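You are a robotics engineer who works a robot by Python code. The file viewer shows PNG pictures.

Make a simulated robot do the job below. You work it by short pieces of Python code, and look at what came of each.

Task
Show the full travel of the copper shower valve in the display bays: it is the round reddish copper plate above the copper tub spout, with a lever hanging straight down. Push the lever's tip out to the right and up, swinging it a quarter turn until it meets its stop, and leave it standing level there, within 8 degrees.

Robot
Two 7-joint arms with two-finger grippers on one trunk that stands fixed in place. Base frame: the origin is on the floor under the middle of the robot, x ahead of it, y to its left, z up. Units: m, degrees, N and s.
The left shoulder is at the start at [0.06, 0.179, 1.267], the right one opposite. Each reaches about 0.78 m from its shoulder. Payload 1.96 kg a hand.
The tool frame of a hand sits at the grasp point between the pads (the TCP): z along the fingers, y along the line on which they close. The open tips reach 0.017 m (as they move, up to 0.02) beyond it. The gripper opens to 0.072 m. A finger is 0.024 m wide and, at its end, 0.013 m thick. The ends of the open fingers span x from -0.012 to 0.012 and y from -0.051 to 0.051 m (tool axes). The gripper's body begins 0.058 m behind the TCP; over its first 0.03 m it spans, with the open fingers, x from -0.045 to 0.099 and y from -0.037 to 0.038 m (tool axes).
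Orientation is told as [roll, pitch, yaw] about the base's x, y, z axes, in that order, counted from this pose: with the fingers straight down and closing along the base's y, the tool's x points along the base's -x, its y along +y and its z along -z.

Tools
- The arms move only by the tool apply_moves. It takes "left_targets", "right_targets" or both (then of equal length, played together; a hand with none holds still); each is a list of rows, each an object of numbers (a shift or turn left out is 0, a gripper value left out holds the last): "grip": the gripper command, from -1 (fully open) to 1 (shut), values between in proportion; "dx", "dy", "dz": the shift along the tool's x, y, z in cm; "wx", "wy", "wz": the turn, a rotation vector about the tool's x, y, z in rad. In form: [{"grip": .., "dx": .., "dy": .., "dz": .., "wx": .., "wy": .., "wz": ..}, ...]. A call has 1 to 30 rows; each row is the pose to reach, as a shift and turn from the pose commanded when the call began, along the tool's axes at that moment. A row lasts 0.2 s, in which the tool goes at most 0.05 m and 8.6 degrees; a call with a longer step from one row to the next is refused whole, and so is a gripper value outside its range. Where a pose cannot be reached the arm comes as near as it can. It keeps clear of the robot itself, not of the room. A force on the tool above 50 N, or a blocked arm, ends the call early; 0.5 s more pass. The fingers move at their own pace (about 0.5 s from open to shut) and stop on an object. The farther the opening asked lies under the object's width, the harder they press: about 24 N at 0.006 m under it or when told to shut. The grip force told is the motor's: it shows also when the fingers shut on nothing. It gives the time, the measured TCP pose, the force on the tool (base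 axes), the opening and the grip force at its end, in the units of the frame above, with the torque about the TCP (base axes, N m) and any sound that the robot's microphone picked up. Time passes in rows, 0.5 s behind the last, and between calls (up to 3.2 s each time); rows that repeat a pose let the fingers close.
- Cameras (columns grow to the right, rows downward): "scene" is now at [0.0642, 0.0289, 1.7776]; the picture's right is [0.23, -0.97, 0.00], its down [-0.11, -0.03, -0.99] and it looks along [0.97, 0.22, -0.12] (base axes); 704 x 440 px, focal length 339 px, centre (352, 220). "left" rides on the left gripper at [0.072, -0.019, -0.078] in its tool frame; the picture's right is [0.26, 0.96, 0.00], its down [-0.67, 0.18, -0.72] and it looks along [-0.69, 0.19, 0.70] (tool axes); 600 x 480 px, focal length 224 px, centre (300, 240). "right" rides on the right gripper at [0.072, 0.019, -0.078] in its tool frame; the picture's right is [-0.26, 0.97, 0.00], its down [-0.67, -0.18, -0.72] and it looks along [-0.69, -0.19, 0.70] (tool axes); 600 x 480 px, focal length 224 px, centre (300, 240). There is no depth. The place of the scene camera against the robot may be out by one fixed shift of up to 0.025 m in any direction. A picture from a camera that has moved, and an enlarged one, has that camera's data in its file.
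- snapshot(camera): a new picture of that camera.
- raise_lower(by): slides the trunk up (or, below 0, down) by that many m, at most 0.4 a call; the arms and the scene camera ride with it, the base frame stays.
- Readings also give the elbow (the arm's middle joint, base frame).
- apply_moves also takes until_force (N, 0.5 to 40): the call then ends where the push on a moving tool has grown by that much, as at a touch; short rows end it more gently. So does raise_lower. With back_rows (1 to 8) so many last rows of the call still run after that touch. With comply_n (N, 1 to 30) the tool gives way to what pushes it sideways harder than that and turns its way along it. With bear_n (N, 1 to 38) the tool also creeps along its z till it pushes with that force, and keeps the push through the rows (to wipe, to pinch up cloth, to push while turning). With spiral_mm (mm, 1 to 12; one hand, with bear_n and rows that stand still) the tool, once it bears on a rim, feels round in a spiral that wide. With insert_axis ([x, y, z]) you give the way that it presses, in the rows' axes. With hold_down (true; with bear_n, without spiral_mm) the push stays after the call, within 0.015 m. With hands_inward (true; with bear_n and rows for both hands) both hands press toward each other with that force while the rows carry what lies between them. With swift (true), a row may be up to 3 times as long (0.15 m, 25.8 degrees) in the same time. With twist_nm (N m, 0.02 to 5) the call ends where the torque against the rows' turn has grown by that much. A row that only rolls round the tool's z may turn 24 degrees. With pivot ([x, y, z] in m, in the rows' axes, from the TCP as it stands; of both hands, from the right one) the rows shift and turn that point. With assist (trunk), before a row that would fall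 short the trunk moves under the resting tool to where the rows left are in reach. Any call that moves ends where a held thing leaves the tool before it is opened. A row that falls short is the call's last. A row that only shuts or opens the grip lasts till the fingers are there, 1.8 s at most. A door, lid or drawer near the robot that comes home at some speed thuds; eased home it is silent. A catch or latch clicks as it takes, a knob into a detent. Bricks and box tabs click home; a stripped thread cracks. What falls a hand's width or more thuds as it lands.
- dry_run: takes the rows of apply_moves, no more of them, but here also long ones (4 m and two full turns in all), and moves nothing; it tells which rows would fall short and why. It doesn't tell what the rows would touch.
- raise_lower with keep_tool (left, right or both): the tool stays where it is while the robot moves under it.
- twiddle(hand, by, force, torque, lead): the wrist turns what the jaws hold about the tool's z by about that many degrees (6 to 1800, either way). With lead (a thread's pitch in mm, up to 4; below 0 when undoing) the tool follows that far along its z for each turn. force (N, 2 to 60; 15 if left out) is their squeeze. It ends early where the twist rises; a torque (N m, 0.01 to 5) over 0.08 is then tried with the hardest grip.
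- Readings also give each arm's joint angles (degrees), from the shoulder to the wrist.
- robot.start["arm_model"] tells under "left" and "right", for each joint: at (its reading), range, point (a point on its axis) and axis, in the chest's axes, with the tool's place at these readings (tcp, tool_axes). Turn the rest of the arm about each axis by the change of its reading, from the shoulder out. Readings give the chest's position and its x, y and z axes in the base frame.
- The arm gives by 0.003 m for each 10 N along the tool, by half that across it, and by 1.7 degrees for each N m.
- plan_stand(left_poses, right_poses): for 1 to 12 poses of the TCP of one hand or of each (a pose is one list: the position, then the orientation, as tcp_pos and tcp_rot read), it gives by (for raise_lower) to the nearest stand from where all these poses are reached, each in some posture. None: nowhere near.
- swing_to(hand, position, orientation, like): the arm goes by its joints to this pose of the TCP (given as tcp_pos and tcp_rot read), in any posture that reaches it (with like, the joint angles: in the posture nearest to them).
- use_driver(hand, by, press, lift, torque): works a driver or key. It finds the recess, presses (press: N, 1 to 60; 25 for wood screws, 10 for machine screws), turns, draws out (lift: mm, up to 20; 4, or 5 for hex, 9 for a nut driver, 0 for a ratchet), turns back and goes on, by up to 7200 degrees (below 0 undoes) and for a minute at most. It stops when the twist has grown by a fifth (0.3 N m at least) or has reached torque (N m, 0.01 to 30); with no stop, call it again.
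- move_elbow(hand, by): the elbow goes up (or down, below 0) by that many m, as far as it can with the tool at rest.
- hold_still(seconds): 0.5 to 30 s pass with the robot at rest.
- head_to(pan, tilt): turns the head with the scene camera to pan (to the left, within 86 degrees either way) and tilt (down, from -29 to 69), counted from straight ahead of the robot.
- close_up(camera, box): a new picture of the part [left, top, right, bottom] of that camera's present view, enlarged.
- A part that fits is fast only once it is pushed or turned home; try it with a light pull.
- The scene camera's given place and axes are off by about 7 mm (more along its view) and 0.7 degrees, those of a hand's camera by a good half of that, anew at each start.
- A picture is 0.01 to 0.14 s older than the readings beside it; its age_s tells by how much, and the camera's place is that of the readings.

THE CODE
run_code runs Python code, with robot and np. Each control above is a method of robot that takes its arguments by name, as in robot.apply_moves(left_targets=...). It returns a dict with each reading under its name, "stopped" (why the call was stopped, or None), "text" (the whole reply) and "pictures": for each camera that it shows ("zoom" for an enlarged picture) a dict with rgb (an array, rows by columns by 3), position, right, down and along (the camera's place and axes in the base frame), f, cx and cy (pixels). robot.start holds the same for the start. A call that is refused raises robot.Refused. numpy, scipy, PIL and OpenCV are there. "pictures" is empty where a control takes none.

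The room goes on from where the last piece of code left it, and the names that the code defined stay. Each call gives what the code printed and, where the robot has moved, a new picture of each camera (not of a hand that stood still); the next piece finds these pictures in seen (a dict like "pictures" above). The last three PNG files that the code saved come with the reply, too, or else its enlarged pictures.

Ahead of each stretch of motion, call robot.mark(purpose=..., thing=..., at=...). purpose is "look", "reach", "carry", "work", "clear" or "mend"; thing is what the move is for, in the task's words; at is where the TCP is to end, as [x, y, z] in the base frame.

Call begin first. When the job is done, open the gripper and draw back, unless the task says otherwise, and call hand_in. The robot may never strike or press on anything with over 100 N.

Request:
begin()

```text
The code runs in /workdir/runs/start0.
clock: 0.0
left_tcp_pos: [0.3856, 0.1794, 1.402]
left_tcp_rot: [0.0, 0.1, 0.1]
left_contact_force: [-0.5, 0.5, 0.3]
left_wrist_torque: [0.03, 0.01, 0.02]
left_opening: 0.0719
left_finger_force: 0.0
left_joint angles: [78.2, 37.1, 114.3, 91.0, 145.5, -103.5, -147.8]
left_elbow: [0.1193, 0.3208, 1.4892]
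right_tcp_pos: [0.3848, -0.1785, 1.185]
right_tcp_rot: [-0.1, 0.2, 0.1]
right_contact_force: [1.2, -0.1, 0.0]
right_wrist_torque: [-0.02, 0.02, -0.01]
right_opening: 0.0721
right_finger_force: 0.1
right_joint angles: [-1.7, 3.7, -1.8, 123.0, 0.2, 53.4, -0.2]
right_elbow: [0.1122, -0.1779, 1.5322]
trunk travel left (down, up): [-0.812, 0.178]
chest position: [0.0024, -0.0005, 1.2662]
chest axes: [[1.0, 0.0, -0.0013], [0.0, 1.0, -0.0003], [0.0013, 0.0003, 1.0]]
head pan, tilt: [13.1, 6.7]
at 0 s; pictures: scene, right, left
```

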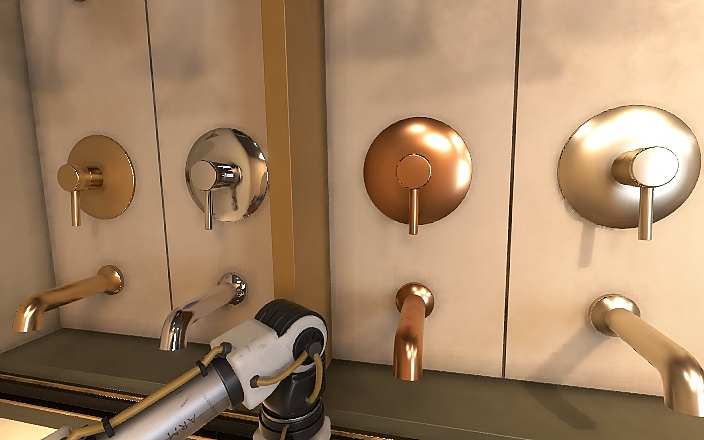

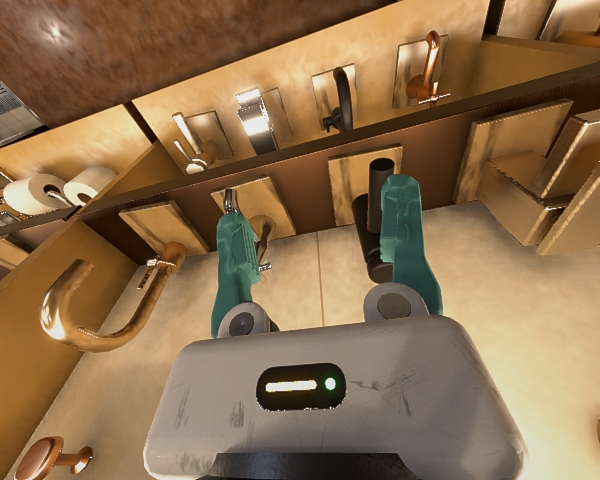

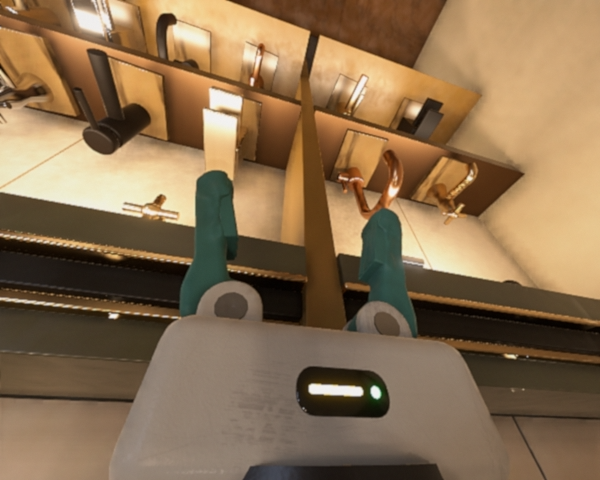

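```python
s=robot.start
print({k:v for k,v in s.items() if k not in('pictures','text')})
for k,p in s['pictures'].items(): print(k,{a:b for a,b in p.items() if a!='rgb'})
r=robot.close_up(camera='scene',box=[340,100,500,260])
print(r['text'])
print({a:b for a,b in r['pictures']['zoom'].items() if a!='rgb'})
z0=r['pictures']['zoom']
```

```text
{'stopped': None, 'clock': 0.0, 'left_tcp_pos': [0.3856, 0.1794, 1.402], 'left_tcp_rot': [0.0, 0.1, 0.1], 'left_contact_force': [-0.5, 0.5, 0.3], 'left_wrist_torque': [0.03, 0.01, 0.02], 'left_opening': 0.0719, 'left_finger_force': 0.0, 'left_joint angles': [78.2, 37.1, 114.3, 91.0, 145.5, -103.5, -147.8], 'left_elbow': [0.1193, 0.3208, 1.4892], 'right_tcp_pos': [0.3848, -0.1785, 1.185], 'right_tcp_rot': [-0.1, 0.2, 0.1], 'right_contact_force': [1.2, -0.1, 0.0], 'right_wrist_torque': [-0.02, 0.02, -0.01], 'right_opening': 0.0721, 'right_finger_force': 0.1, 'right_joint angles': [-1.7, 3.7, -1.8, 123.0, 0.2, 53.4, -0.2], 'right_elbow': [0.1122, -0.1779, 1.5322], 'trunk travel left (down, up)': [-0.812, 0.178], 'chest position': [0.0024, -0.0005, 1.2662], 'chest axes': [[1.0, 0.0, -0.0013], [0.0, 1.0, -0.0003], [0.0013, 0.0003, 1.0]], 'head pan, tilt': [13.1, 6.7], 'arm_model': {'left': {'at': [78.21, 37.1, 114.28, 90.98, 145.55, -103.54, -147.82], 'range': [[-129.0, 129.0], [-18.0, 155.0], [-147.0, 147.0], [2.0, 147.0], [-164.0, 164.0], [-115.0, 55.0], [-172.0, 172.0]], 'point': [[0.0585, 0.1782, -0.0995], [0.0584, 0.1781, 0.0005], [0.0683, 0.2259, 0.0651], [0.1199, 0.3199, 0.2245], [0.207, 0.2882, 0.2758], [0.3822, 0.178, 0.3259], [0.3823, 0.1781, 0.2559]], 'axis': [[-0.0013, -0.0003, 1.0], [-0.9789, 0.2043, -0.0012], [-0.1222, -0.5902, -0.7979], [0.5517, 0.6279, -0.549], [-0.8228, 0.5174, -0.2352], [-0.5321, -0.8467, -0.0011], [-0.0015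, -0.0003, 1.0]], 'slides': [False, False, False, False, False, False, False], 'tcp': [0.3825, 0.1781, 0.1379], 'tool_axes': [[-1.0, -0.0006, -0.0015], [-0.0006, 1.0, 0.0003], [0.0015, 0.0003, -1.0]]}, 'right': {'at': [-1.72, 3.67, -1.77, 122.97, 0.19, 53.35, -0.16], 'range': [[-129.0, 129.0], [-18.0, 155.0], [-147.0, 147.0], [2.0, 147.0], [-164.0, 164.0], [-115.0, 55.0], [-172.0, 172.0]], 'point': [[0.0585, -0.1789, -0.0996], [0.0584, -0.179, 0.0004], [0.0635, -0.1788, 0.0812], [0.1098, -0.1786, 0.2676], [0.2109, -0.1787, 0.2357], [0.3819, -0.1791, 0.1089], [0.382, -0.179, 0.0389]], 'axis': [[0.0013, 0.0003, -1.0], [-0.0299, 0.9996, 0.0003], [0.0626, 0.0016, 0.998], [0.0008, 1.0, -0.0016], [0.8032, -0.0017, -0.5957], [0.0029, 1.0, 0.0011], [0.0015, 0.0011, -1.0]], 'slides': [False, False, False, False, False, False, False], 'tcp': [0.3821, -0.1789, -0.0791], 'tool_axes': [[-1.0, 0.0, -0.0015], [0.0, 1.0, 0.0011], [0.0015, 0.0011, -1.0]]}}}
scene {'position': array([0.0642, 0.0289, 1.7776]), 'right': array([ 0.2265, -0.974 ,  0.    ]), 'down': array([-0.1148, -0.0267, -0.993 ]), 'along': array([ 0.9672,  0.2249, -0.1178]), 'f': 339.1, 'cx': 352.0, 'cy': 220.0, 'age_s': 0.047}
right {'position': array([ 0.3135, -0.1579,  1.2652]), 'right': array([2.632e-01, 9.648e-01, 6.000e-04]), 'down': array([ 0.6755, -0.1847,  0.7138]), 'along': array([ 0.6888, -0.1874, -0.7003]), 'f': 224.0, 'cx': 300.0, 'cy': 240.0, 'age_s': 0.018}
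left {'position': array([0.3148, 0.16  , 1.4816]), 'right': array([-0.2602,  0.9656,  0.    ]), 'down': array([0.6755, 0.182 , 0.7146]), 'along': array([ 0.6899,  0.1859, -0.6996]), 'f': 224.0, 'cx': 300.0, 'cy': 240.0, 'age_s': 0.04}
2.75 times; it has an f, cx and cy of its own
{'position': array([0.0642, 0.0289, 1.7776]), 'right': array([ 0.2265, -0.974 ,  0.    ]), 'down': array([-0.1148, -0.0267, -0.993 ]), 'along': array([ 0.9672,  0.2249, -0.1178]), 'f': 932.4, 'cx': 165.0, 'cy': 330.0, 'age_s': 0.047}
at 0 s; pictures: 002_zoom.png
```

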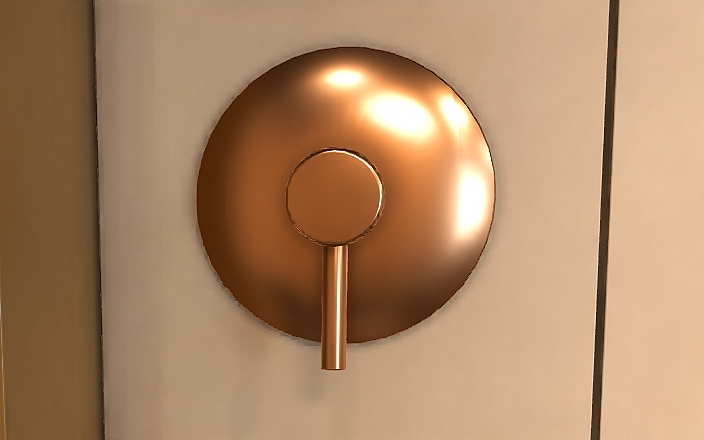

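```python
from PIL import Image
import cv2
P0={k:robot.snapshot(camera=k)['pictures'][k] for k in ('scene','left','right')}
for k,p in P0.items():
    Image.fromarray(p['rgb']).resize((p['rgb'].shape[1]*2,p['rgb'].shape[0]*2),Image.LANCZOS).save(f'{k}0.png')
```

```text
at 0 s; pictures: scene0.png, left0.png, right0.png
```

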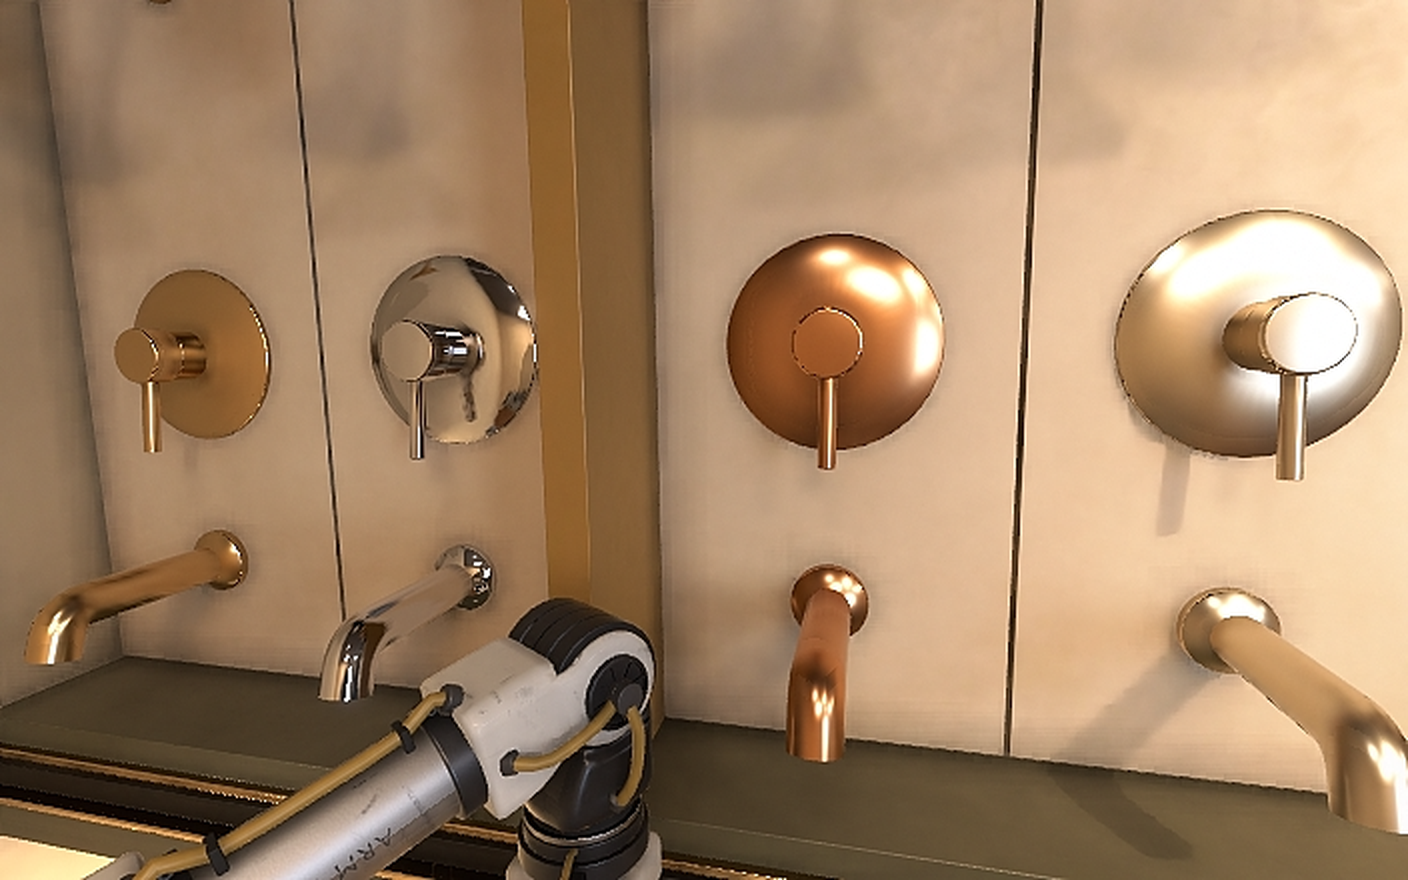

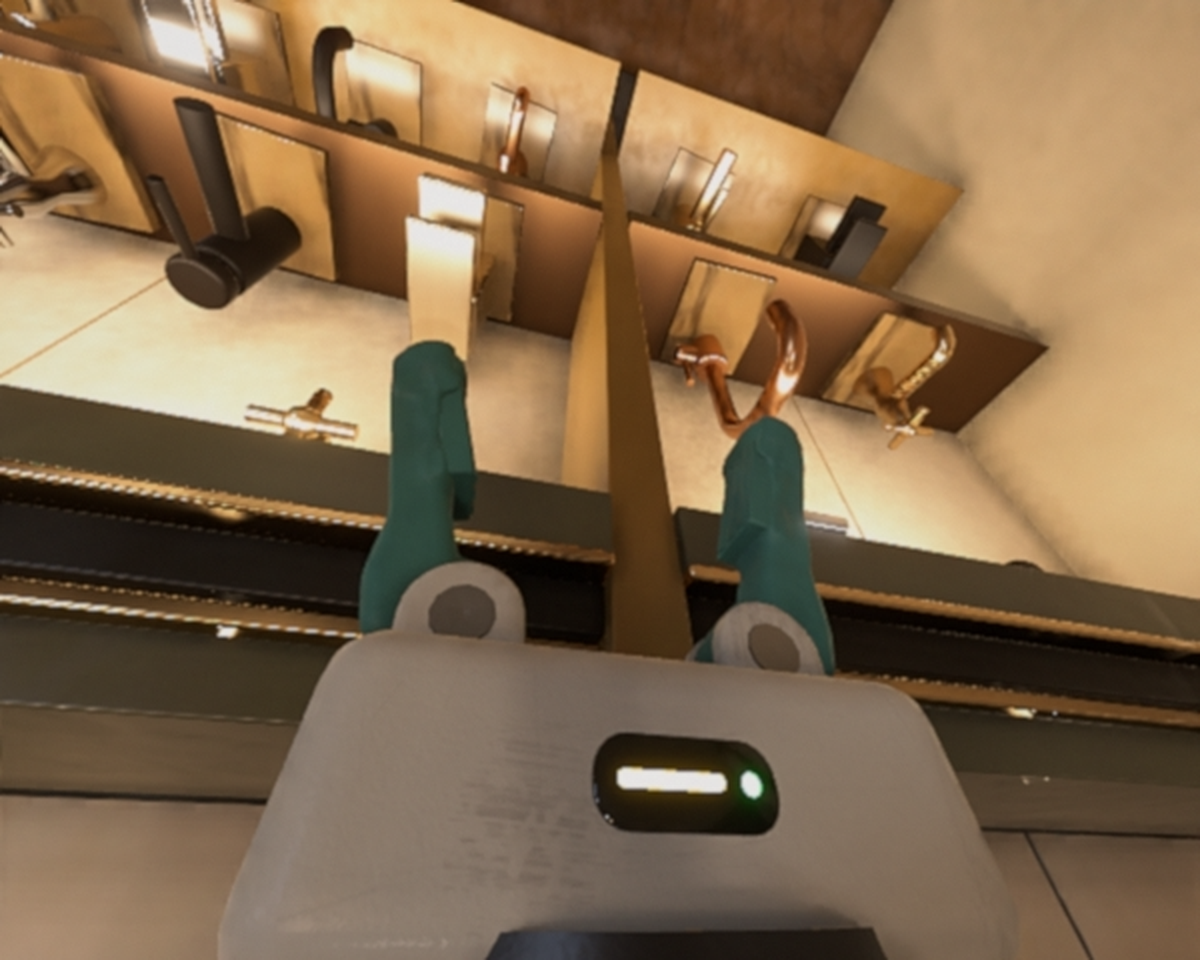

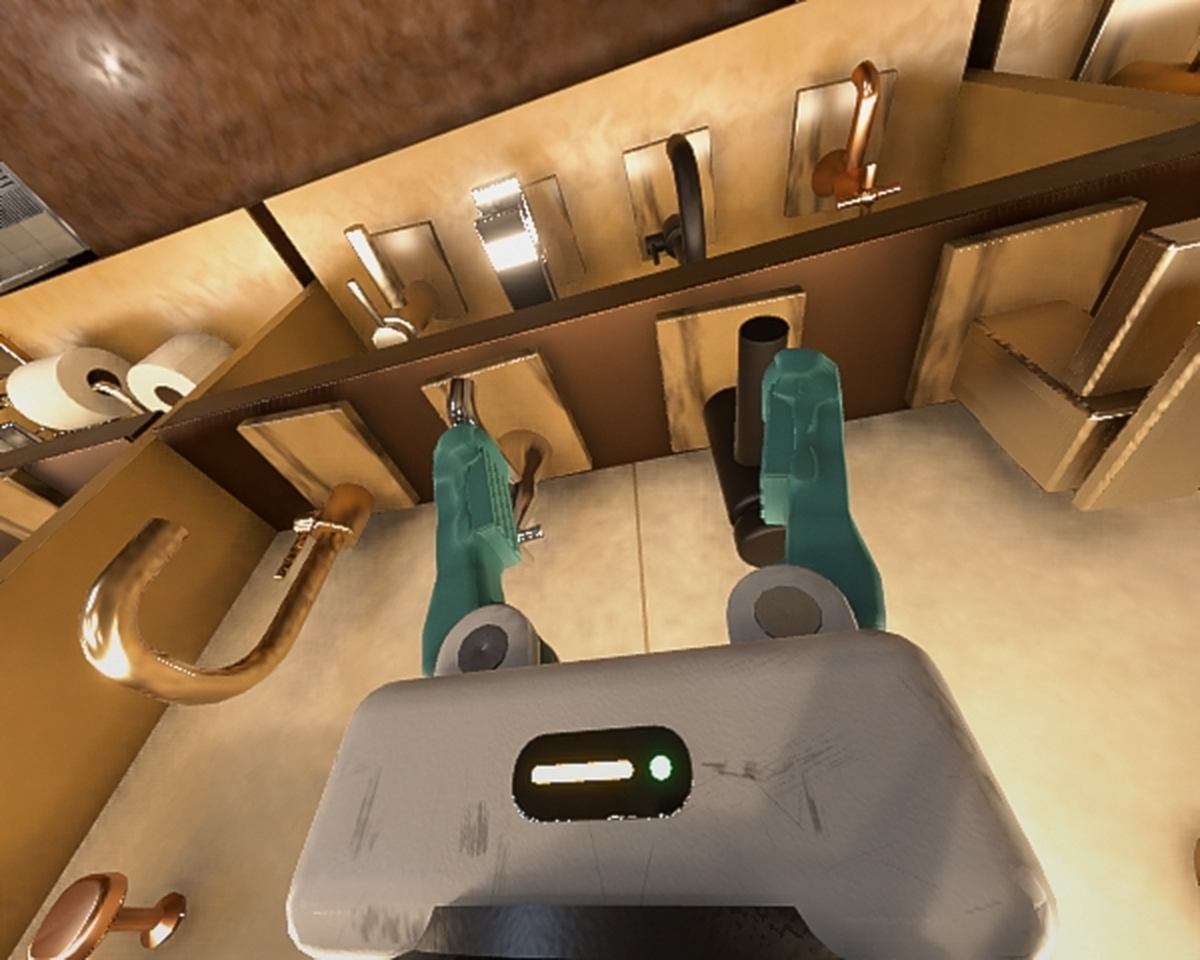

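```python
def ray(p,u,v):
    d=p['along']+(u-p['cx'])/p['f']*p['right']+(v-p['cy'])/p['f']*p['down']
    return np.array(p['position']),d/np.linalg.norm(d)
def tri(*rs):
    A=np.zeros((3,3));b=np.zeros(3)
    for o,d in rs:
        M=np.eye(3)-np.outer(d,d);A+=M;b+=M@o
    x=np.linalg.solve(A,b)
    return x.round(4),[round(float(np.linalg.norm(np.cross(x-o,d))),4) for o,d in rs]
def proj(p,X):
    d=np.array(X)-p['position'];z=d@p['along']
    return np.array([p['cx']+p['f']*(d@p['right'])/z,p['cy']+p['f']*(d@p['down'])/z])
def hit(r,ax,val):
    o,d=r;return (o+d*(val-o[ax])/d[ax]).round(4)
L,R,S=P0['left'],P0['right'],P0['scene']
for n,a,b in [('blackplate',(328,152),(805,291)),('cp1',(492,84),(797,90)),('cp2',(556,113),(897,70)),('post',(603,152),(965,70)),('bp2',(421,64),(709,127)),('plate',(524,206),(1146,200))]:
    print(n,tri(ray(L,a[0]/2,a[1]/2),ray(R,b[0]/2,b[1]/2)))
for z in (0.96,0.98,1.0):
  print(z,'wall at shelf',hit(ray(R,634/2,463/2),2,z),hit(ray(R,278/2,531/2),2,z),hit(ray(L,571/2,339/2),2,z),hit(ray(L,957/2,433/2),2,z),'front',hit(ray(L,1047/2,346/2),2,z),hit(ray(L,628/2,219/2),2,z),hit(ray(R,158/2,434/2),2,z))
for x in (0.55,0.6,0.65):
  print(x,[hit(ray(S,u/2,v/2),0,x) for u,v in [(664,717),(1007,755),(123,656),(835,341),(727,341),(944,341)]])
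```

```text
blackplate (array([ 0.4629, -0.0616,  0.9757]), [0.002, 0.002])
cp1 (array([0.414 , 0.0291, 0.644 ]), [0.0013, 0.0013])
cp2 (array([0.4215, 0.1224, 0.6549]), [0.0025, 0.0025])
post (array([0.448 , 0.2012, 0.6323]), [0.0012, 0.0012])
bp2 (array([ 0.4181, -0.0643,  0.654 ]), [0.0022, 0.0022])
plate (array([0.4593, 0.1199, 0.9767]), [0.0019, 0.0019])
0.96 wall at shelf [ 0.6002 -0.2029  0.96  ] [ 0.5975 -0.6022  0.96  ] [0.5936 0.1973 0.96  ] [0.592  0.7905 0.96  ] front [0.4451 0.7853 0.96  ] [0.4457 0.2255 0.96  ] [ 0.4553 -0.5996  0.96  ]
0.98 wall at shelf [ 0.5814 -0.1999  0.98  ] [ 0.5789 -0.5731  0.98  ] [0.5829 0.1959 0.98  ] [0.5814 0.7663 0.98  ] front [0.4401 0.7613 0.98  ] [0.4407 0.223  0.98  ] [ 0.446  -0.5706  0.98  ]
1.0 wall at shelf [ 0.5626 -0.197   1.    ] [ 0.5603 -0.544   1.    ] [0.5722 0.1944 1.    ] [0.5708 0.7421 1.    ] front [0.4351 0.7373 1.    ] [0.4357 0.2205 1.    ] [ 0.4367 -0.5417  1.    ]
0.55 [array([0.55  , 0.1743, 1.4973]), array([ 0.55  , -0.0777,  1.5005]), array([0.55  , 0.7219, 1.4913]), array([0.55  , 0.0481, 1.7904]), array([0.55  , 0.1248, 1.7909]), array([ 0.55 , -0.024,  1.79 ])]
0.6 [array([0.6   , 0.1893, 1.4684]), array([ 0.6   , -0.0886,  1.472 ]), array([0.6   , 0.7932, 1.4619]), array([0.6   , 0.0501, 1.7918]), array([0.6   , 0.1347, 1.7923]), array([ 0.6   , -0.0294,  1.7913])]
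0.65 [array([0.65  , 0.2042, 1.4396]), array([ 0.65  , -0.0996,  1.4435]), array([0.65  , 0.8646, 1.4324]), array([0.65  , 0.0521, 1.7931]), array([0.65  , 0.1445, 1.7936]), array([ 0.65  , -0.0349,  1.7925])]
at 0 s; pictures: none, as the robot has not moved
```

```python
W=0.61
def S2(u,v): return ray(S,u/2,v/2)
for n,pc,hf,tip,sb,st in [('brushed',(1250,334),(1311,331),(1290,478),(1227,629),(1372,822)),('gold',(204,354),(136,355),(152,451),(224,560),(53,660)),('chrome',(455,350),(405,350),(417,458),(467,577),(345,697))]:
    c=hit(S2(*pc),0,W);b=hit(S2(*sb),0,W)
    print(n,c,'hub',hit(S2(*hf),1,c[1]),'tip',hit(S2(*tip),1,c[1]),'spout base',b,'spout tip',hit(S2(*st),1,b[1]))
zs=hit(S2(664,717),0,W)[2]
print('shelf',zs,[hit(S2(*p),2,zs) for p in [(0,712),(660,822),(1100,878),(0,745),(660,858)]])
print('post',hit(S2(588,590),1,hit(S2(660,590),0,W)[1]))
from scipy.spatial.transform import Rotation as Rot
R0=np.diag([-1.,1,-1])
def rpy2R(r): return Rot.from_euler('xyz',r,degrees=True).as_matrix()@R0
def R2rpy(M): return Rot.from_matrix(M@R0.T).as_euler('xyz',degrees=True)
r=robot.close_up(camera='scene',box=[40,125,150,235])
r=robot.close_up(camera='scene',box=[550,95,704,250])
```

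```text
brushed [ 0.61   -0.2306  1.7951] hub [ 0.5441 -0.2306  1.7945] tip [ 0.5497 -0.2306  1.7048] spout base [ 0.61   -0.2335  1.5836] spout tip [ 0.4583 -0.2335  1.5405]
gold [0.61   0.6629 1.783 ] hub [0.5451 0.6629 1.7816] tip [0.551  0.6629 1.6941] spout base [0.61   0.66   1.5739] spout tip [0.4548 0.66   1.5364]
chrome [0.61   0.3846 1.7861] hub [0.5414 0.3846 1.7852] tip [0.5495 0.3846 1.697 ] spout base [0.61   0.3822 1.5767] spout tip [0.453  0.3822 1.5386]
shelf 1.4626 [array([0.483 , 0.7768, 1.4626]), array([0.4772, 0.1559, 1.4626]), array([ 0.4897, -0.1209,  1.4626]), array([0.444 , 0.712 , 1.4626]), array([0.4448, 0.1461, 1.4626])]
post [0.4532 0.195  1.6322]
at 0 s; pictures: 006_zoom.png, 007_zoom.png
```

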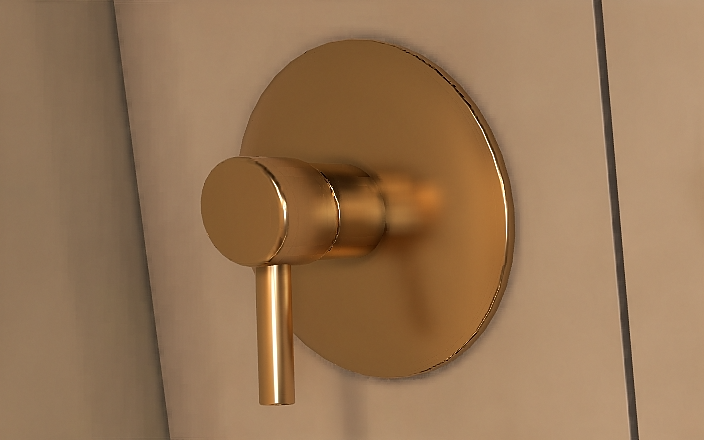

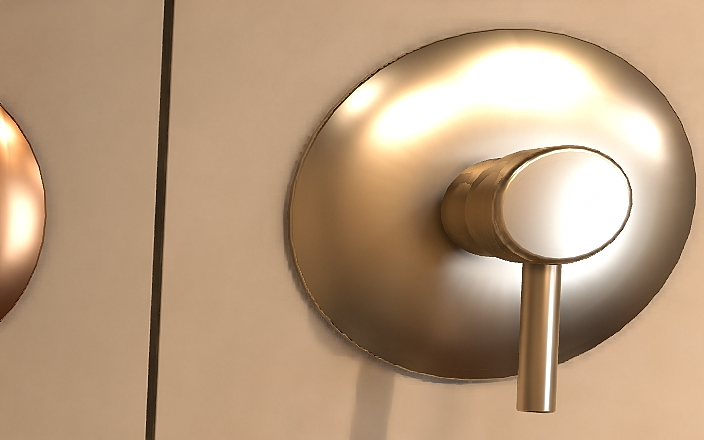

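```python
def toolR(roll,pitch_up=0,yaw=0):
    # fingers along +x; roll=0: tool x down; positive roll = lever's direction (down -> right -> up)
    B=np.array([[0,0,-1.],[0,1,0],[1,0,0]]).T
    return Rot.from_euler('z',yaw,degrees=True).as_matrix()@Rot.from_euler('y',-pitch_up,degrees=True).as_matrix()@Rot.from_euler('x',-roll,degrees=True).as_matrix()@B
print(toolR(0),np.linalg.det(toolR(0)),toolR(90))
hub=np.array([0.55,0.053,1.79])
def arcpos(a,r=0.075,off=0.02,x=0.55,hub=hub):
    t=np.radians(a);e=np.array([0,-np.sin(t),-np.cos(t)]);n=np.array([0,-np.cos(t),np.sin(t)])
    p=hub+r*e-off*n;p[0]=x;return p
import warnings;warnings.simplefilter('ignore')
for r0 in (0,-90,90):
    poses=[list(arcpos(a))+list(R2rpy(toolR(r0+a))) for a in (0,30,60,90)]
    for h in('left','right'):
        print(r0,h,robot.plan_stand(**{h+'_poses':poses})['text'])
AM=robot.start['arm_model']
def fk(h,q,chest):
    m=AM[h];Rm=np.eye(3);t=np.zeros(3);pts=[]
    for a0,p,ax,a in zip(m['at'],m['point'],m['axis'],q):
        p=np.array(p);ax=np.array(ax)/np.linalg.norm(ax)
        pts.append(Rm@p+t+chest)
        Rj=Rot.from_rotvec(ax*np.radians(a-a0)).as_matrix()
        t=t+Rm@(p-Rj@p);Rm=Rm@Rj
    return Rm@np.array(m['tcp'])+t+chest,Rm@np.array(m['tool_axes']).T,np.array(pts)
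print(fk('left',s['left_joint angles'],np.array(s['chest position'])))
```

```text
[[ 0.  0.  1.]
 [ 0.  1.  0.]
 [-1.  0.  0.]] 1.0 [[ 0.00000000e+00  0.00000000e+00  1.00000000e+00]
 [-1.00000000e+00  2.22044605e-16  0.00000000e+00]
 [-2.22044605e-16 -1.00000000e+00  0.00000000e+00]]
0 left by: 0.1
0 right by: 0.1
-90 left by: 0.1
-90 right by: 0.1
90 left by: 0.1
90 right by: 0.1
(array([0.38502152, 0.1774905 , 1.40408233]), array([[-9.99997976e-01, -5.09049622e-04,  2.52985964e-03],
       [-5.07486782e-04,  9.99999779e-01,  7.95585751e-04],
       [-2.53008420e-03,  7.95199617e-04, -9.99997653e-01]]), array([[0.0609    , 0.1777    , 1.1667    ],
       [0.06079999, 0.17759999, 1.2667    ],
       [0.07070833, 0.22539825, 1.33130001],
       [0.12231809, 0.31938164, 1.49070665],
       [0.2093983 , 0.28761779, 1.54200074],
       [0.38452788, 0.17729732, 1.59208185],
       [0.3847    , 0.17743202, 1.52208205]]))
at 0 s; pictures: scene
```

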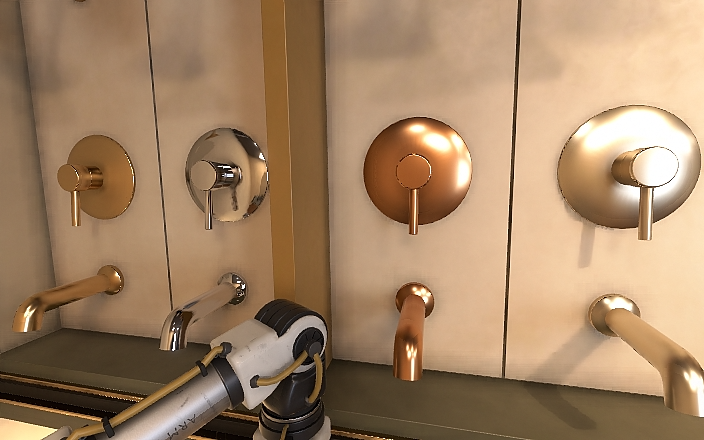

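```python
for p in [(678,508),(688,570),(690,585)]: print(hit(ray(L,p[0]/2,p[1]/2),1,0.226))
from scipy.spatial.transform import Slerp
def rows_from(p0,Rc,poses,grips=None):
    out=[]
    for i,(p,Rm) in enumerate(poses):
        d=Rc.T@(np.array(p)-p0)*100;w=Rot.from_matrix(Rc.T@Rm).as_rotvec()
        row=dict(dx=d[0],dy=d[1],dz=d[2],wx=w[0],wy=w[1],wz=w[2])
        row={k:float(v) for k,v in row.items()}
        if grips is not None and grips[i] is not None: row['grip']=float(grips[i])
        out.append(row)
    return out
pL=np.array(s['left_tcp_pos']);RL=rpy2R(s['left_tcp_rot'])
up=0.14
def bez(P,t):
    P=[np.array(p,float) for p in P]
    while len(P)>1: P=[(1-t)*a+t*b for a,b in zip(P[:-1],P[1:])]
    return P[0]
for r0 in (90,-90,180):
    pre=arcpos(0,off=0.035,x=0.48)-[0,0,up]
    sl=Slerp([0,1],Rot.from_matrix([RL,toolR(r0)]))
    poses=[(bez([pL,pL+[-0.02,-0.03,0.1],pre+[-0.08,0,0],pre],t),sl(t).as_matrix()) for t in np.linspace(0,1,21)[1:]]
    poses+=[(arcpos(a)-[0,0,up],toolR(r0+a)) for a in (0,15,30,45,60,75,90,95)]
    print(r0,robot.dry_run(left_targets=rows_from(pL,RL,poses)))
```

```text
[0.4389 0.226  1.3633]
[0.4388 0.226  1.3926]
[0.4391 0.226  1.3985]
90 {'stopped': None, 'text': 'left hand would fall short: row 28 (row 28: joint 3, 5 at its end (1 is at the shoulder); short by 0.006 m and 329.0 degrees; another posture of the arm reaches the last pose; with assist the robot looks for a place from which the rows are in reach)', 'left hand would fall short': 'row 28 (row 28: joint 3, 5 at its end (1 is at the shoulder); short by 0.006 m and 329.0 degrees; another posture of the arm reaches the last pose; with assist the robot looks for a place from which the rows are in reach)', 'pictures': {}}
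-90 {'stopped': None, 'text': 'left hand would fall short: row 11, 12, 13, 14, 15, 16, 17, 18, 19, 20, 21, 22, 23 (row 11: joint 6, 7 at its end (1 is at the shoulder); short by 0.003 m and 2.0 degrees; another posture of the arm reaches the last pose; with assist the robot looks for a place from which the rows are in reach)', 'left hand would fall short': 'row 11, 12, 13, 14, 15, 16, 17, 18, 19, 20, 21, 22, 23 (row 11: joint 6, 7 at its end (1 is at the shoulder); short by 0.003 m and 2.0 degrees; another posture of the arm reaches the last pose; with assist the robot looks for a place from which the rows are in reach)', 'pictures': {}}
180 {'stopped': None, 'text': 'left hand would fall short: row 22 (row 22: the arm is stretched; short by 0.014 m and 245.0 degrees; another posture of the arm reaches the last pose; with assist the robot looks for a place from which the rows are in reach)', 'left hand would fall short': 'row 22 (row 22: the arm is stretched; short by 0.014 m and 245.0 degrees; another posture of the arm reaches the last pose; with assist the robot looks for a place from which the rows are in reach)', 'pictures': {}}
at 0 s; pictures: scene
```

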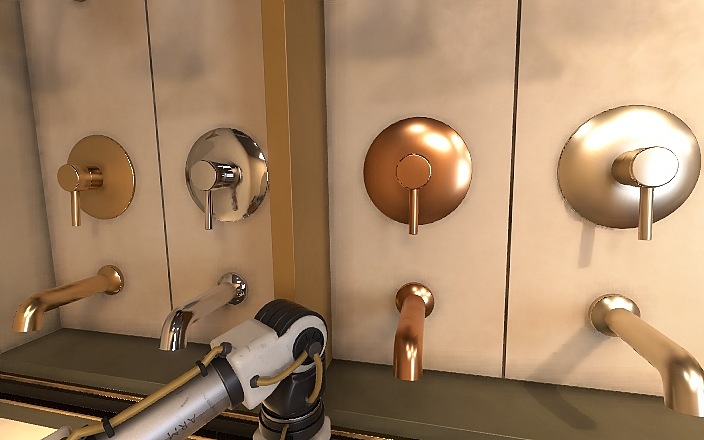

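```python
from scipy.optimize import least_squares
chest0=np.array(s['chest position'])
def ik(h,p,Rm,q0,chest,w=0.002,qn=None):
    rg=np.array(AM[h]['range']);q0=np.clip(q0,rg[:,0]+1.1,rg[:,1]-1.1)
    qn=q0 if qn is None else qn
    def f(q):
        a,b,_=fk(h,q,chest)
        return np.r_[(a-p)*10,Rot.from_matrix(b.T@Rm).as_rotvec()*2,w*np.radians(q-qn)*10]
    r=least_squares(f,q0,bounds=(rg[:,0]+1,rg[:,1]-1))
    return r.x,np.linalg.norm(r.fun[:6])
np.set_printoptions(suppress=True,precision=3,linewidth=160)
for up,r0,k,pitch,yaw in [(0.15,90,1,0,0),(0.15,90,0.5,0,0),(0.15,90,0,0,0),(0.15,45,1,0,0)]:
    print('---',up,r0,k,pitch,yaw)
    ch=chest0+[0,0,up];q=np.array(s['left_joint angles']);p0=pL+[0,0,up]
    pre=arcpos(0,off=0.035,x=0.48)
    sl=Slerp([0,1],Rot.from_matrix([RL,toolR(r0,pitch,yaw)]))
    poses=[(bez([p0,p0+[0.0,-0.03,0.05],pre+[-0.04,0,-0.04],pre],t),sl(t).as_matrix()) for t in np.linspace(0,1,7)[1:]]
    poses+=[(arcpos(a),toolR(r0+k*a,pitch,yaw)) for a in (0,30,60,90,100)]
    for p,Rm in poses:
        q,e=ik('left',p,Rm,q,ch);pts=fk('left',q,ch)[2]
        print(q.round(0),round(e,3),'tcp',p,'elb',pts[3],'wr',pts[5])
```

```text
--- 0.15 90 1 0 0
[  87.   41.  125.   94.  147.  -92. -135.] 0.0 tcp [0.39  0.162 1.579] elb [0.098 0.338 1.634] wr [0.349 0.196 1.759]
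[  93.   43.  133.   99.  146.  -78. -121.] 0.0 tcp [0.401 0.142 1.608] elb [0.076 0.347 1.629] wr [0.317 0.197 1.766]
[ 100.   43.  138.  104.  142.  -62. -105.] 0.0 tcp [0.418 0.122 1.637] elb [0.055 0.345 1.631] wr [0.293 0.185 1.763]
[109.  39. 144. 108. 136. -44. -85.] 0.0 tcp [0.438 0.105 1.666] elb [0.032 0.324 1.644] wr [0.279 0.16  1.751]
[109.  35. 146. 111. 107. -36. -46.] 0.001 tcp [0.459 0.093 1.693] elb [0.035 0.309 1.653] wr [0.279 0.126 1.733]
[109.  28. 146. 111.  78. -40.  -4.] 0.001 tcp [0.48  0.088 1.715] elb [0.046 0.279 1.669] wr [0.292 0.088 1.715]
[111.   9. 136.  98.  81. -25.   3.] 0.0 tcp [0.55  0.073 1.715] elb [0.077 0.203 1.687] wr [0.362 0.073 1.715]
[109.   4. 137.  94.  85. -28.  33.] 0.0 tcp [0.55  0.033 1.715] elb [0.085 0.18  1.688] wr [0.362 0.033 1.715]
[108.  -1. 138.  86.  96. -30.  55.] 0.0 tcp [ 0.55  -0.002  1.735] elb [0.093 0.154 1.686] wr [ 0.362 -0.002  1.735]
[110.  -7. 139.  75. 111. -31.  71.] 0.0 tcp [ 0.55  -0.022  1.77 ] elb [0.101 0.131 1.682] wr [ 0.362 -0.022  1.77 ]
[111.  -8. 139.  71. 117. -32.  75.] 0.0 tcp [ 0.55  -0.024  1.783] elb [0.105 0.126 1.68 ] wr [ 0.362 -0.024  1.783]
--- 0.15 90 0.5 0 0
[  87.   41.  125.   94.  147.  -92. -135.] 0.0 tcp [0.39  0.162 1.579] elb [0.098 0.338 1.634] wr [0.349 0.196 1.759]
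[  93.   43.  133.   99.  146.  -78. -121.] 0.0 tcp [0.401 0.142 1.608] elb [0.076 0.347 1.629] wr [0.317 0.197 1.766]
[ 100.   43.  138.  104.  142.  -62. -105.] 0.0 tcp [0.418 0.122 1.637] elb [0.055 0.345 1.631] wr [0.293 0.185 1.763]
[109.  39. 144. 108. 136. -44. -85.] 0.0 tcp [0.438 0.105 1.666] elb [0.032 0.324 1.644] wr [0.279 0.16  1.751]
[109.  35. 146. 111. 107. -36. -46.] 0.001 tcp [0.459 0.093 1.693] elb [0.035 0.309 1.653] wr [0.279 0.126 1.733]
[109.  28. 146. 111.  78. -40.  -4.] 0.001 tcp [0.48  0.088 1.715] elb [0.046 0.279 1.669] wr [0.292 0.088 1.715]
[111.   9. 136.  98.  81. -25.   3.] 0.0 tcp [0.55  0.073 1.715] elb [0.077 0.203 1.687] wr [0.362 0.073 1.715]
[109.   4. 137.  94.  85. -28.  18.] 0.0 tcp [0.55  0.033 1.715] elb [0.085 0.18  1.688] wr [0.362 0.033 1.715]
[108.  -1. 138.  86.  96. -30.  25.] 0.0 tcp [ 0.55  -0.002  1.735] elb [0.093 0.154 1.686] wr [ 0.362 -0.002  1.735]
[111.  -7. 140.  75. 111. -32.  26.] 0.0 tcp [ 0.55  -0.022  1.77 ] elb [0.102 0.132 1.682] wr [ 0.362 -0.022  1.77 ]
[112.  -8. 140.  71. 117. -32.  25.] 0.0 tcp [ 0.55  -0.024  1.783] elb [0.105 0.126 1.68 ] wr [ 0.362 -0.024  1.783]
--- 0.15 90 0 0 0
[  87.   41.  125.   94.  147.  -92. -135.] 0.0 tcp [0.39  0.162 1.579] elb [0.098 0.338 1.634] wr [0.349 0.196 1.759]
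[  93.   43.  133.   99.  146.  -78. -121.] 0.0 tcp [0.401 0.142 1.608] elb [0.076 0.347 1.629] wr [0.317 0.197 1.766]
[ 100.   43.  138.  104.  142.  -62. -105.] 0.0 tcp [0.418 0.122 1.637] elb [0.055 0.345 1.631] wr [0.293 0.185 1.763]
[109.  39. 144. 108. 136. -44. -85.] 0.0 tcp [0.438 0.105 1.666] elb [0.032 0.324 1.644] wr [0.279 0.16  1.751]
[109.  35. 146. 111. 107. -36. -46.] 0.001 tcp [0.459 0.093 1.693] elb [0.035 0.309 1.653] wr [0.279 0.126 1.733]
[109.  28. 146. 111.  78. -40.  -4.] 0.001 tcp [0.48  0.088 1.715] elb [0.046 0.279 1.669] wr [0.292 0.088 1.715]
[111.   9. 136.  98.  81. -25.   3.] 0.0 tcp [0.55  0.073 1.715] elb [0.077 0.203 1.687] wr [0.362 0.073 1.715]
[109.   4. 137.  94.  85. -28.   3.] 0.0 tcp [0.55  0.033 1.715] elb [0.085 0.18  1.688] wr [0.362 0.033 1.715]
[109.  -1. 138.  86.  96. -30.  -5.] 0.0 tcp [ 0.55  -0.002  1.735] elb [0.093 0.154 1.686] wr [ 0.362 -0.002  1.735]
[111.  -7. 141.  75. 111. -32. -19.] 0.0 tcp [ 0.55  -0.022  1.77 ] elb [0.102 0.132 1.682] wr [ 0.362 -0.022  1.77 ]
[113.  -8. 142.  71. 116. -32. -25.] 0.0 tcp [ 0.55  -0.024  1.783] elb [0.105 0.127 1.68 ] wr [ 0.362 -0.024  1.783]
--- 0.15 45 1 0 0
[  86.   40.  126.   95.  142.  -93. -139.] 0.0 tcp [0.39  0.162 1.579] elb [0.099 0.334 1.636] wr [0.343 0.179 1.76 ]
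[  91.   42.  134.   99.  138.  -82. -129.] 0.0 tcp [0.401 0.142 1.608] elb [0.082 0.34  1.634] wr [0.31  0.169 1.77 ]
[  95.   42.  140.  103.  130.  -69. -118.] 0.0 tcp [0.418 0.122 1.637] elb [0.069 0.338 1.636] wr [0.287 0.153 1.769]
[ 100.   39.  143.  106.  120.  -56. -103.] 0.0 tcp [0.438 0.105 1.666] elb [0.056 0.327 1.644] wr [0.276 0.132 1.758]
[105.  34. 146. 109. 104. -44. -81.] 0.0 tcp [0.459 0.093 1.693] elb [0.046 0.306 1.656] wr [0.278 0.109 1.739]
[105.  29. 144. 111.  77. -41. -49.] 0.0 tcp [0.48  0.088 1.715] elb [0.052 0.286 1.666] wr [0.292 0.088 1.715]
[107.  10. 132.  98.  81. -26. -42.] 0.0 tcp [0.55  0.073 1.715] elb [0.078 0.207 1.687] wr [0.362 0.073 1.715]
[105.   4. 133.  94.  84. -29. -12.] 0.0 tcp [0.55  0.033 1.715] elb [0.086 0.181 1.688] wr [0.362 0.033 1.715]
[104.  -2. 134.  86.  96. -30.  10.] 0.0 tcp [ 0.55  -0.002  1.735] elb [0.092 0.153 1.686] wr [ 0.362 -0.002  1.735]
[107.  -7. 135.  75. 112. -31.  25.] 0.0 tcp [ 0.55  -0.022  1.77 ] elb [0.1   0.129 1.682] wr [ 0.362 -0.022  1.77 ]
[108.  -9. 136.  71. 118. -32.  30.] 0.0 tcp [ 0.55  -0.024  1.783] elb [0.104 0.123 1.68 ] wr [ 0.362 -0.024  1.783]
at 0 s; pictures: none, as the robot has not moved
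```

```python
zA=robot.close_up(camera='scene',box=[354,140,474,245])['pictures']['zoom']
robot.mark(purpose='reach',thing='lever of the copper shower valve',at=[0.386,0.179,1.552])
r=robot.raise_lower(by=0.15,keep_tool='right');print(r['text']);last=r
S1=robot.snapshot(camera='scene')['pictures']['scene']
c=proj(S1,[0.55,0.053,1.755]);print(c,S1['position'],S1['along'])
zB=robot.close_up(camera='scene',box=[int(c[0]-60),int(c[1]-55),int(c[0]+60),int(c[1]+55)])['pictures']['zoom']
Image.fromarray(zA['rgb']).save('zA.png');Image.fromarray(zB['rgb']).save('zB.png')
```

```text
clock: 2.7
left_tcp_pos: [0.3853, 0.18, 1.5507]
left_tcp_rot: [0.0, 0.1, 0.1]
left_contact_force: [0.4, 0.0, 0.1]
left_wrist_torque: [0.01, -0.01, 0.01]
left_opening: 0.0719
left_finger_force: 0.1
left_joint angles: [78.3, 37.2, 114.4, 91.3, 145.6, -103.4, -147.7]
left_elbow: [0.1216, 0.319, 1.6406]
right_tcp_pos: [0.385, -0.1793, 1.1855]
right_tcp_rot: [-0.1, 0.2, 0.1]
right_contact_force: [0.1, -0.5, 0.2]
right_wrist_torque: [-0.01, 0.02, -0.04]
right_opening: 0.0721
right_finger_force: 0.1
right_joint angles: [-1.1, 27.5, -1.2, 126.5, 1.3, 26.0, -1.1]
right_elbow: [0.2173, -0.1735, 1.641]
trunk travel left (down, up): [-0.962, 0.028]
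chest position: [0.0025, 0.0001, 1.4161]
chest axes: [[1.0, 0.0, -0.0015], [0.0, 1.0, -0.0003], [0.0015, 0.0003, 1.0]]
head pan, tilt: [13.1, 6.7]
[411.188 298.99 ] [0.065 0.029 1.928] [ 0.967  0.225 -0.118]
at 3 s; pictures: scene, left, zA.png, zB.png
```

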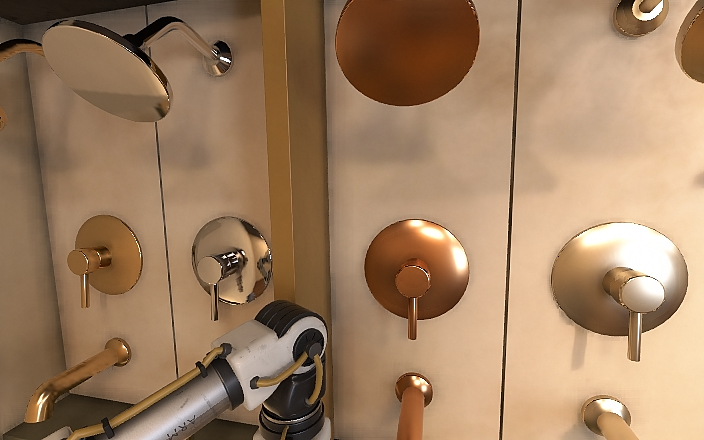

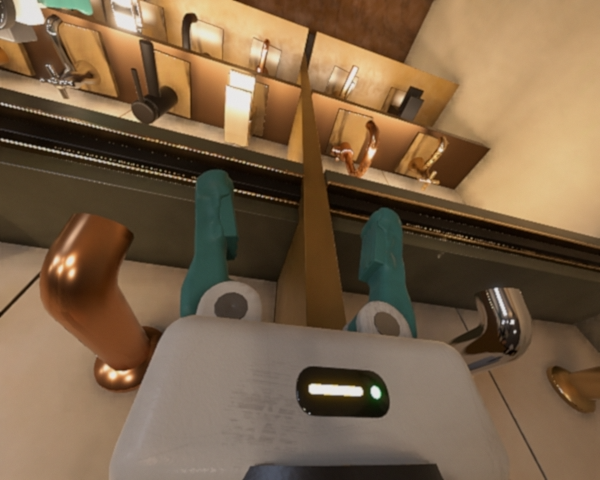

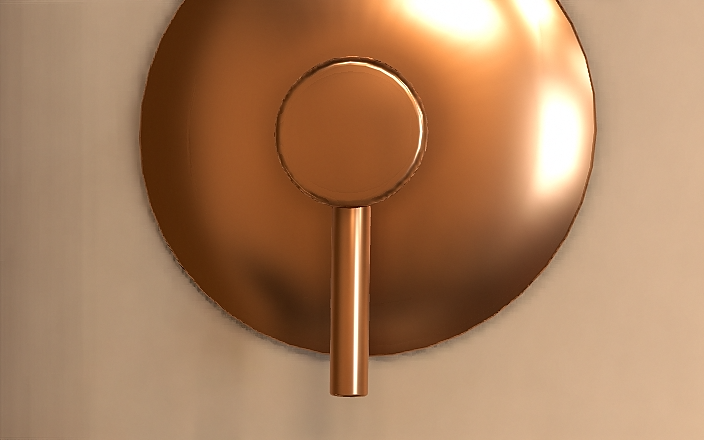

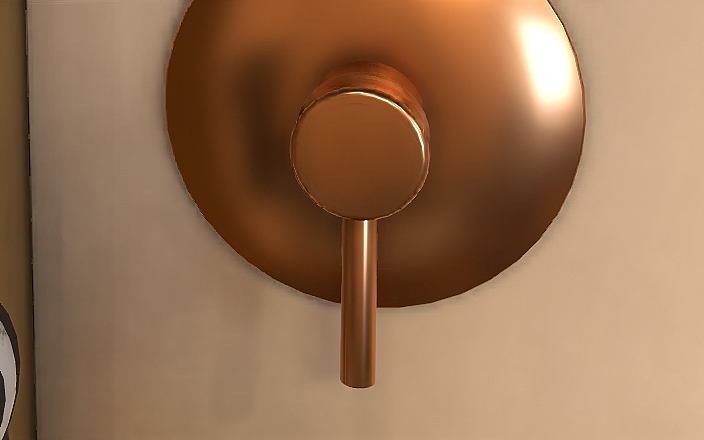

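```python
np.set_printoptions(precision=4)
print('hub',tri(ray(zA,351.5,132),ray(zB,360,154)))
print('tip(front edge)',tri(ray(zA,349,397),ray(zB,358,388)))
print('plate bottom',tri(ray(zA,375,355),ray(zB,381,307)))
print('lever w',hit(ray(zA,331,380),0,.55),hit(ray(zA,368,380),0,.55),'hub w',hit(ray(zA,275,132),0,.54),hit(ray(zA,428,132),0,.54))
L1=seen['left']
print('spout base',tri(S2(829,601),ray(S1,414,390)),tri(S2(829,601),ray(L1,128,358)))
print('spout tip',tri(S2(815,761),ray(L1,103,218)))
print('shower head bottom',[hit(ray(S1,408,105),0,x) for x in (0.42,0.5,0.56)])
pL=np.array(last['left_tcp_pos']);RL=rpy2R(last['left_tcp_rot']);ch=np.array(last['chest position'])
```

```text
hub (array([0.5263, 0.0509, 1.7885]), [0.001, 0.001])
tip(front edge) (array([0.5275, 0.0499, 1.7033]), [0.001, 0.001])
plate bottom (array([0.5847, 0.0439, 1.7098]), [0.0008, 0.0008])
lever w [0.55   0.0582 1.7053] [0.55   0.0458 1.7057] hub w [0.54   0.0775 1.789 ] [0.54   0.0282 1.7887]
spout base (array([0.5884, 0.0485, 1.5889]), [0.0012, 0.0012]) (array([0.6252, 0.0487, 1.5634]), [0.0117, 0.0117])
spout tip (array([0.4481, 0.0538, 1.5267]), [0.0118, 0.0118])
shower head bottom [array([0.42  , 0.0538, 2.0023]), array([0.5   , 0.0594, 2.0191]), array([0.56  , 0.0636, 2.0317])]
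at 3 s; pictures: none, as the robot has not moved
```

```python
print([hit(ray(L1,128,358),0,x) for x in (0.58,0.59,0.6)],[hit(ray(L1,103,218),0,x) for x in (0.43,0.44,0.45)])
pre=np.array([0.465,0.098,1.715]);Rpre=toolR(90)
sl=Slerp([0,1],Rot.from_matrix([RL,Rpre]))
N=22
ts=np.linspace(0,1,N+1)[1:];ts=0.5*ts+0.5*(3*ts**2-2*ts**3)
path=[(bez([pL,pL+[-0.015,-0.02,0.08],pre+[-0.075,0.005,0],pre],t),sl(t).as_matrix()) for t in ts]
import itertools
def box(xr,yr,zr,n=5): return np.array(list(itertools.product(np.linspace(*xr,n),np.linspace(*yr,n),np.linspace(*zr,n))))
HP=np.r_[box((-.012,.012),(-.051,.051),(-.058,.02)),box((-.045,.099),(-.04,.04),(-.12,-.058)),box((-.04,.04),(-.04,.04),(-.23,-.12))]
def dbox(P,lo,hi): return np.linalg.norm(np.maximum(0,np.maximum(np.array(lo)-P,P-np.array(hi))),axis=1).min().round(3)
for p,Rm in path[::2]:
    P=HP@Rm.T+p
    print(p,'post',dbox(P,[.435,.185,0],[.6,.23,3]),'spout',dbox(P,[.42,.03,1.52],[.6,.09,1.62]))
rows=rows_from(pL,RL,path,[None]*4+[1]*(N-4))
print(robot.dry_run(left_targets=rows)['text'])
hub=np.array([0.535,0.06,1.785])
print(robot.dry_run(left_targets=rows_from(pL,RL,path+[(arcpos(a,r=0.07,x=0.535,hub=hub),toolR(90+a*0.95)) for a in (0,15,30,45,60,75,88,97)]))['text'])
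```

```text
[array([0.58  , 0.0612, 1.5633]), array([0.59  , 0.0575, 1.5607]), array([0.6   , 0.0538, 1.5582])] [array([0.43  , 0.0665, 1.528 ]), array([0.44  , 0.0585, 1.519 ]), array([0.45  , 0.0506, 1.51  ])]
[0.3842 0.1784 1.5569] post 0.008 spout 0.043
[0.382  0.1735 1.5732] post 0.015 spout 0.037
[0.3807 0.1662 1.5937] post 0.025 spout 0.03
[0.3813 0.1566 1.6167] post 0.033 spout 0.022
[0.3847 0.1453 1.6404] post 0.041 spout 0.033
[0.3914 0.1334 1.6629] post 0.043 spout 0.045
[0.4016 0.122  1.6822] post 0.043 spout 0.044
[0.4147 0.1124 1.6973] post 0.05 spout 0.034
[0.4299 0.1052 1.7074] post 0.055 spout 0.034
[0.4454 0.1007 1.7129] post 0.053 spout 0.039
[0.4593 0.0985 1.7148] post 0.051 spout 0.043
every row is in reach
left hand would fall short: row 30 (row 30: the arm is stretched; short by 0.009 m and 265.0 degrees; another posture of the arm reaches the last pose; with assist the robot looks for a place from which the rows are in reach)
at 3 s; pictures: scene
```

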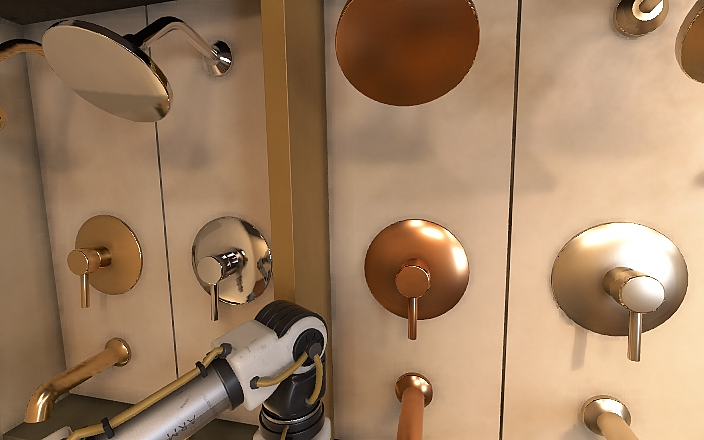

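```python
pre=np.array([0.465,0.096,1.703])
path=[(bez([pL,pL+[-0.02,-0.015,0.09],pre+[-0.075,0.005,0.008],pre],t),sl(t).as_matrix()) for t in ts]
rows=rows_from(pL,RL,path,[1]*N)
robot.mark(purpose='reach',thing='lever of the copper shower valve',at=pre.tolist())
last=robot.apply_moves(left_targets=rows);print(last['text'])
```

```text
clock: 8.2
left_tcp_pos: [0.4642, 0.0963, 1.7053]
left_tcp_rot: [-89.9, -0.2, 90.1]
left_contact_force: [-0.6, -0.6, 0.3]
left_wrist_torque: [0.01, 0.02, 0.01]
left_opening: 0.0
left_finger_force: 23.5
left_joint angles: [88.2, 41.9, 139.3, 115.9, 69.0, -55.9, -9.1]
left_elbow: [0.0857, 0.3379, 1.6335]
right_tcp_pos: [0.3843, -0.1782, 1.1855]
right_tcp_rot: [-0.1, 0.2, 0.1]
right_contact_force: [0.1, 0.0, 0.0]
right_wrist_torque: [0.01, -0.01, -0.02]
right_opening: 0.0721
right_finger_force: 0.0
right_joint angles: [-1.1, 27.3, -1.2, 126.5, 1.3, 26.3, -1.1]
right_elbow: [0.2129, -0.1775, 1.6416]
left joints allow a turn about the tool's z of: [160.0, -210.0]
trunk travel left (down, up): [-0.962, 0.028]
chest position: [0.0017, 0.0006, 1.4166]
chest axes: [[1.0, 0.0, -0.0014], [0.0, 1.0, -0.0002], [0.0014, 0.0002, 1.0]]
head pan, tilt: [13.1, 6.7]
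at 8 s; pictures: scene, left
```

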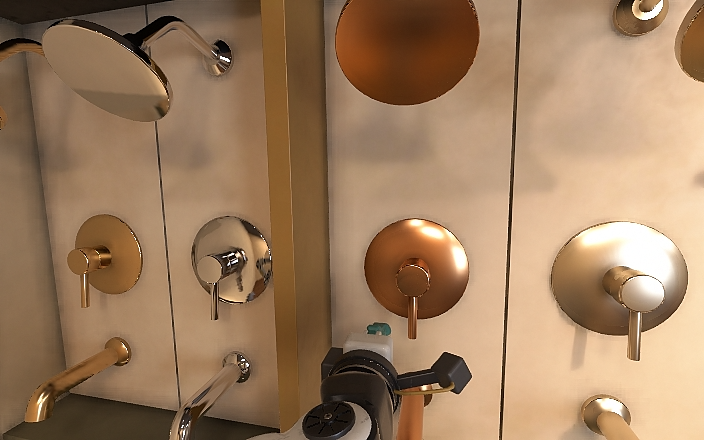

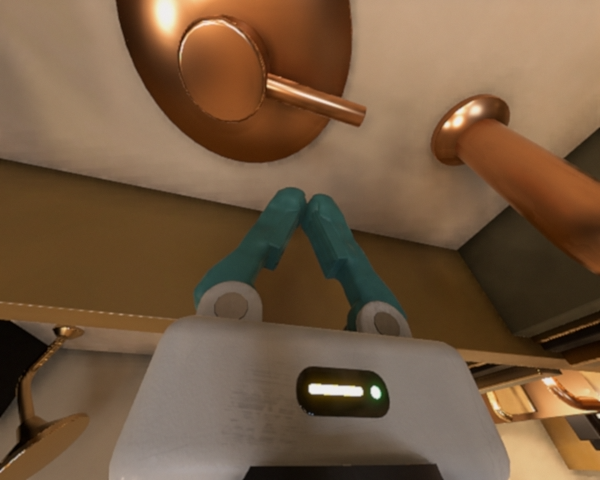

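```python
L2=seen['left'];S3=seen['scene']
zL=robot.close_up(camera='left',box=[160,0,400,192])['pictures']['zoom']
zL2=robot.close_up(camera='left',box=[400,70,600,290])['pictures']['zoom']
zS=robot.close_up(camera='scene',box=[330,250,490,400])['pictures']['zoom']
print({a:b for a,b in zL.items() if a!='rgb'})
```

```text
{'position': array([0.3876, 0.0235, 1.7247]), 'right': array([-0.    , -0.2622, -0.965 ]), 'down': array([-0.7167,  0.6729, -0.1827]), 'along': array([ 0.6974,  0.6917, -0.1879]), 'f': 560.1, 'cx': 350.0, 'cy': 600.0, 'age_s': 0.034}
at 8 s; pictures: 029_zoom.png, 030_zoom.png, 031_zoom.png
```

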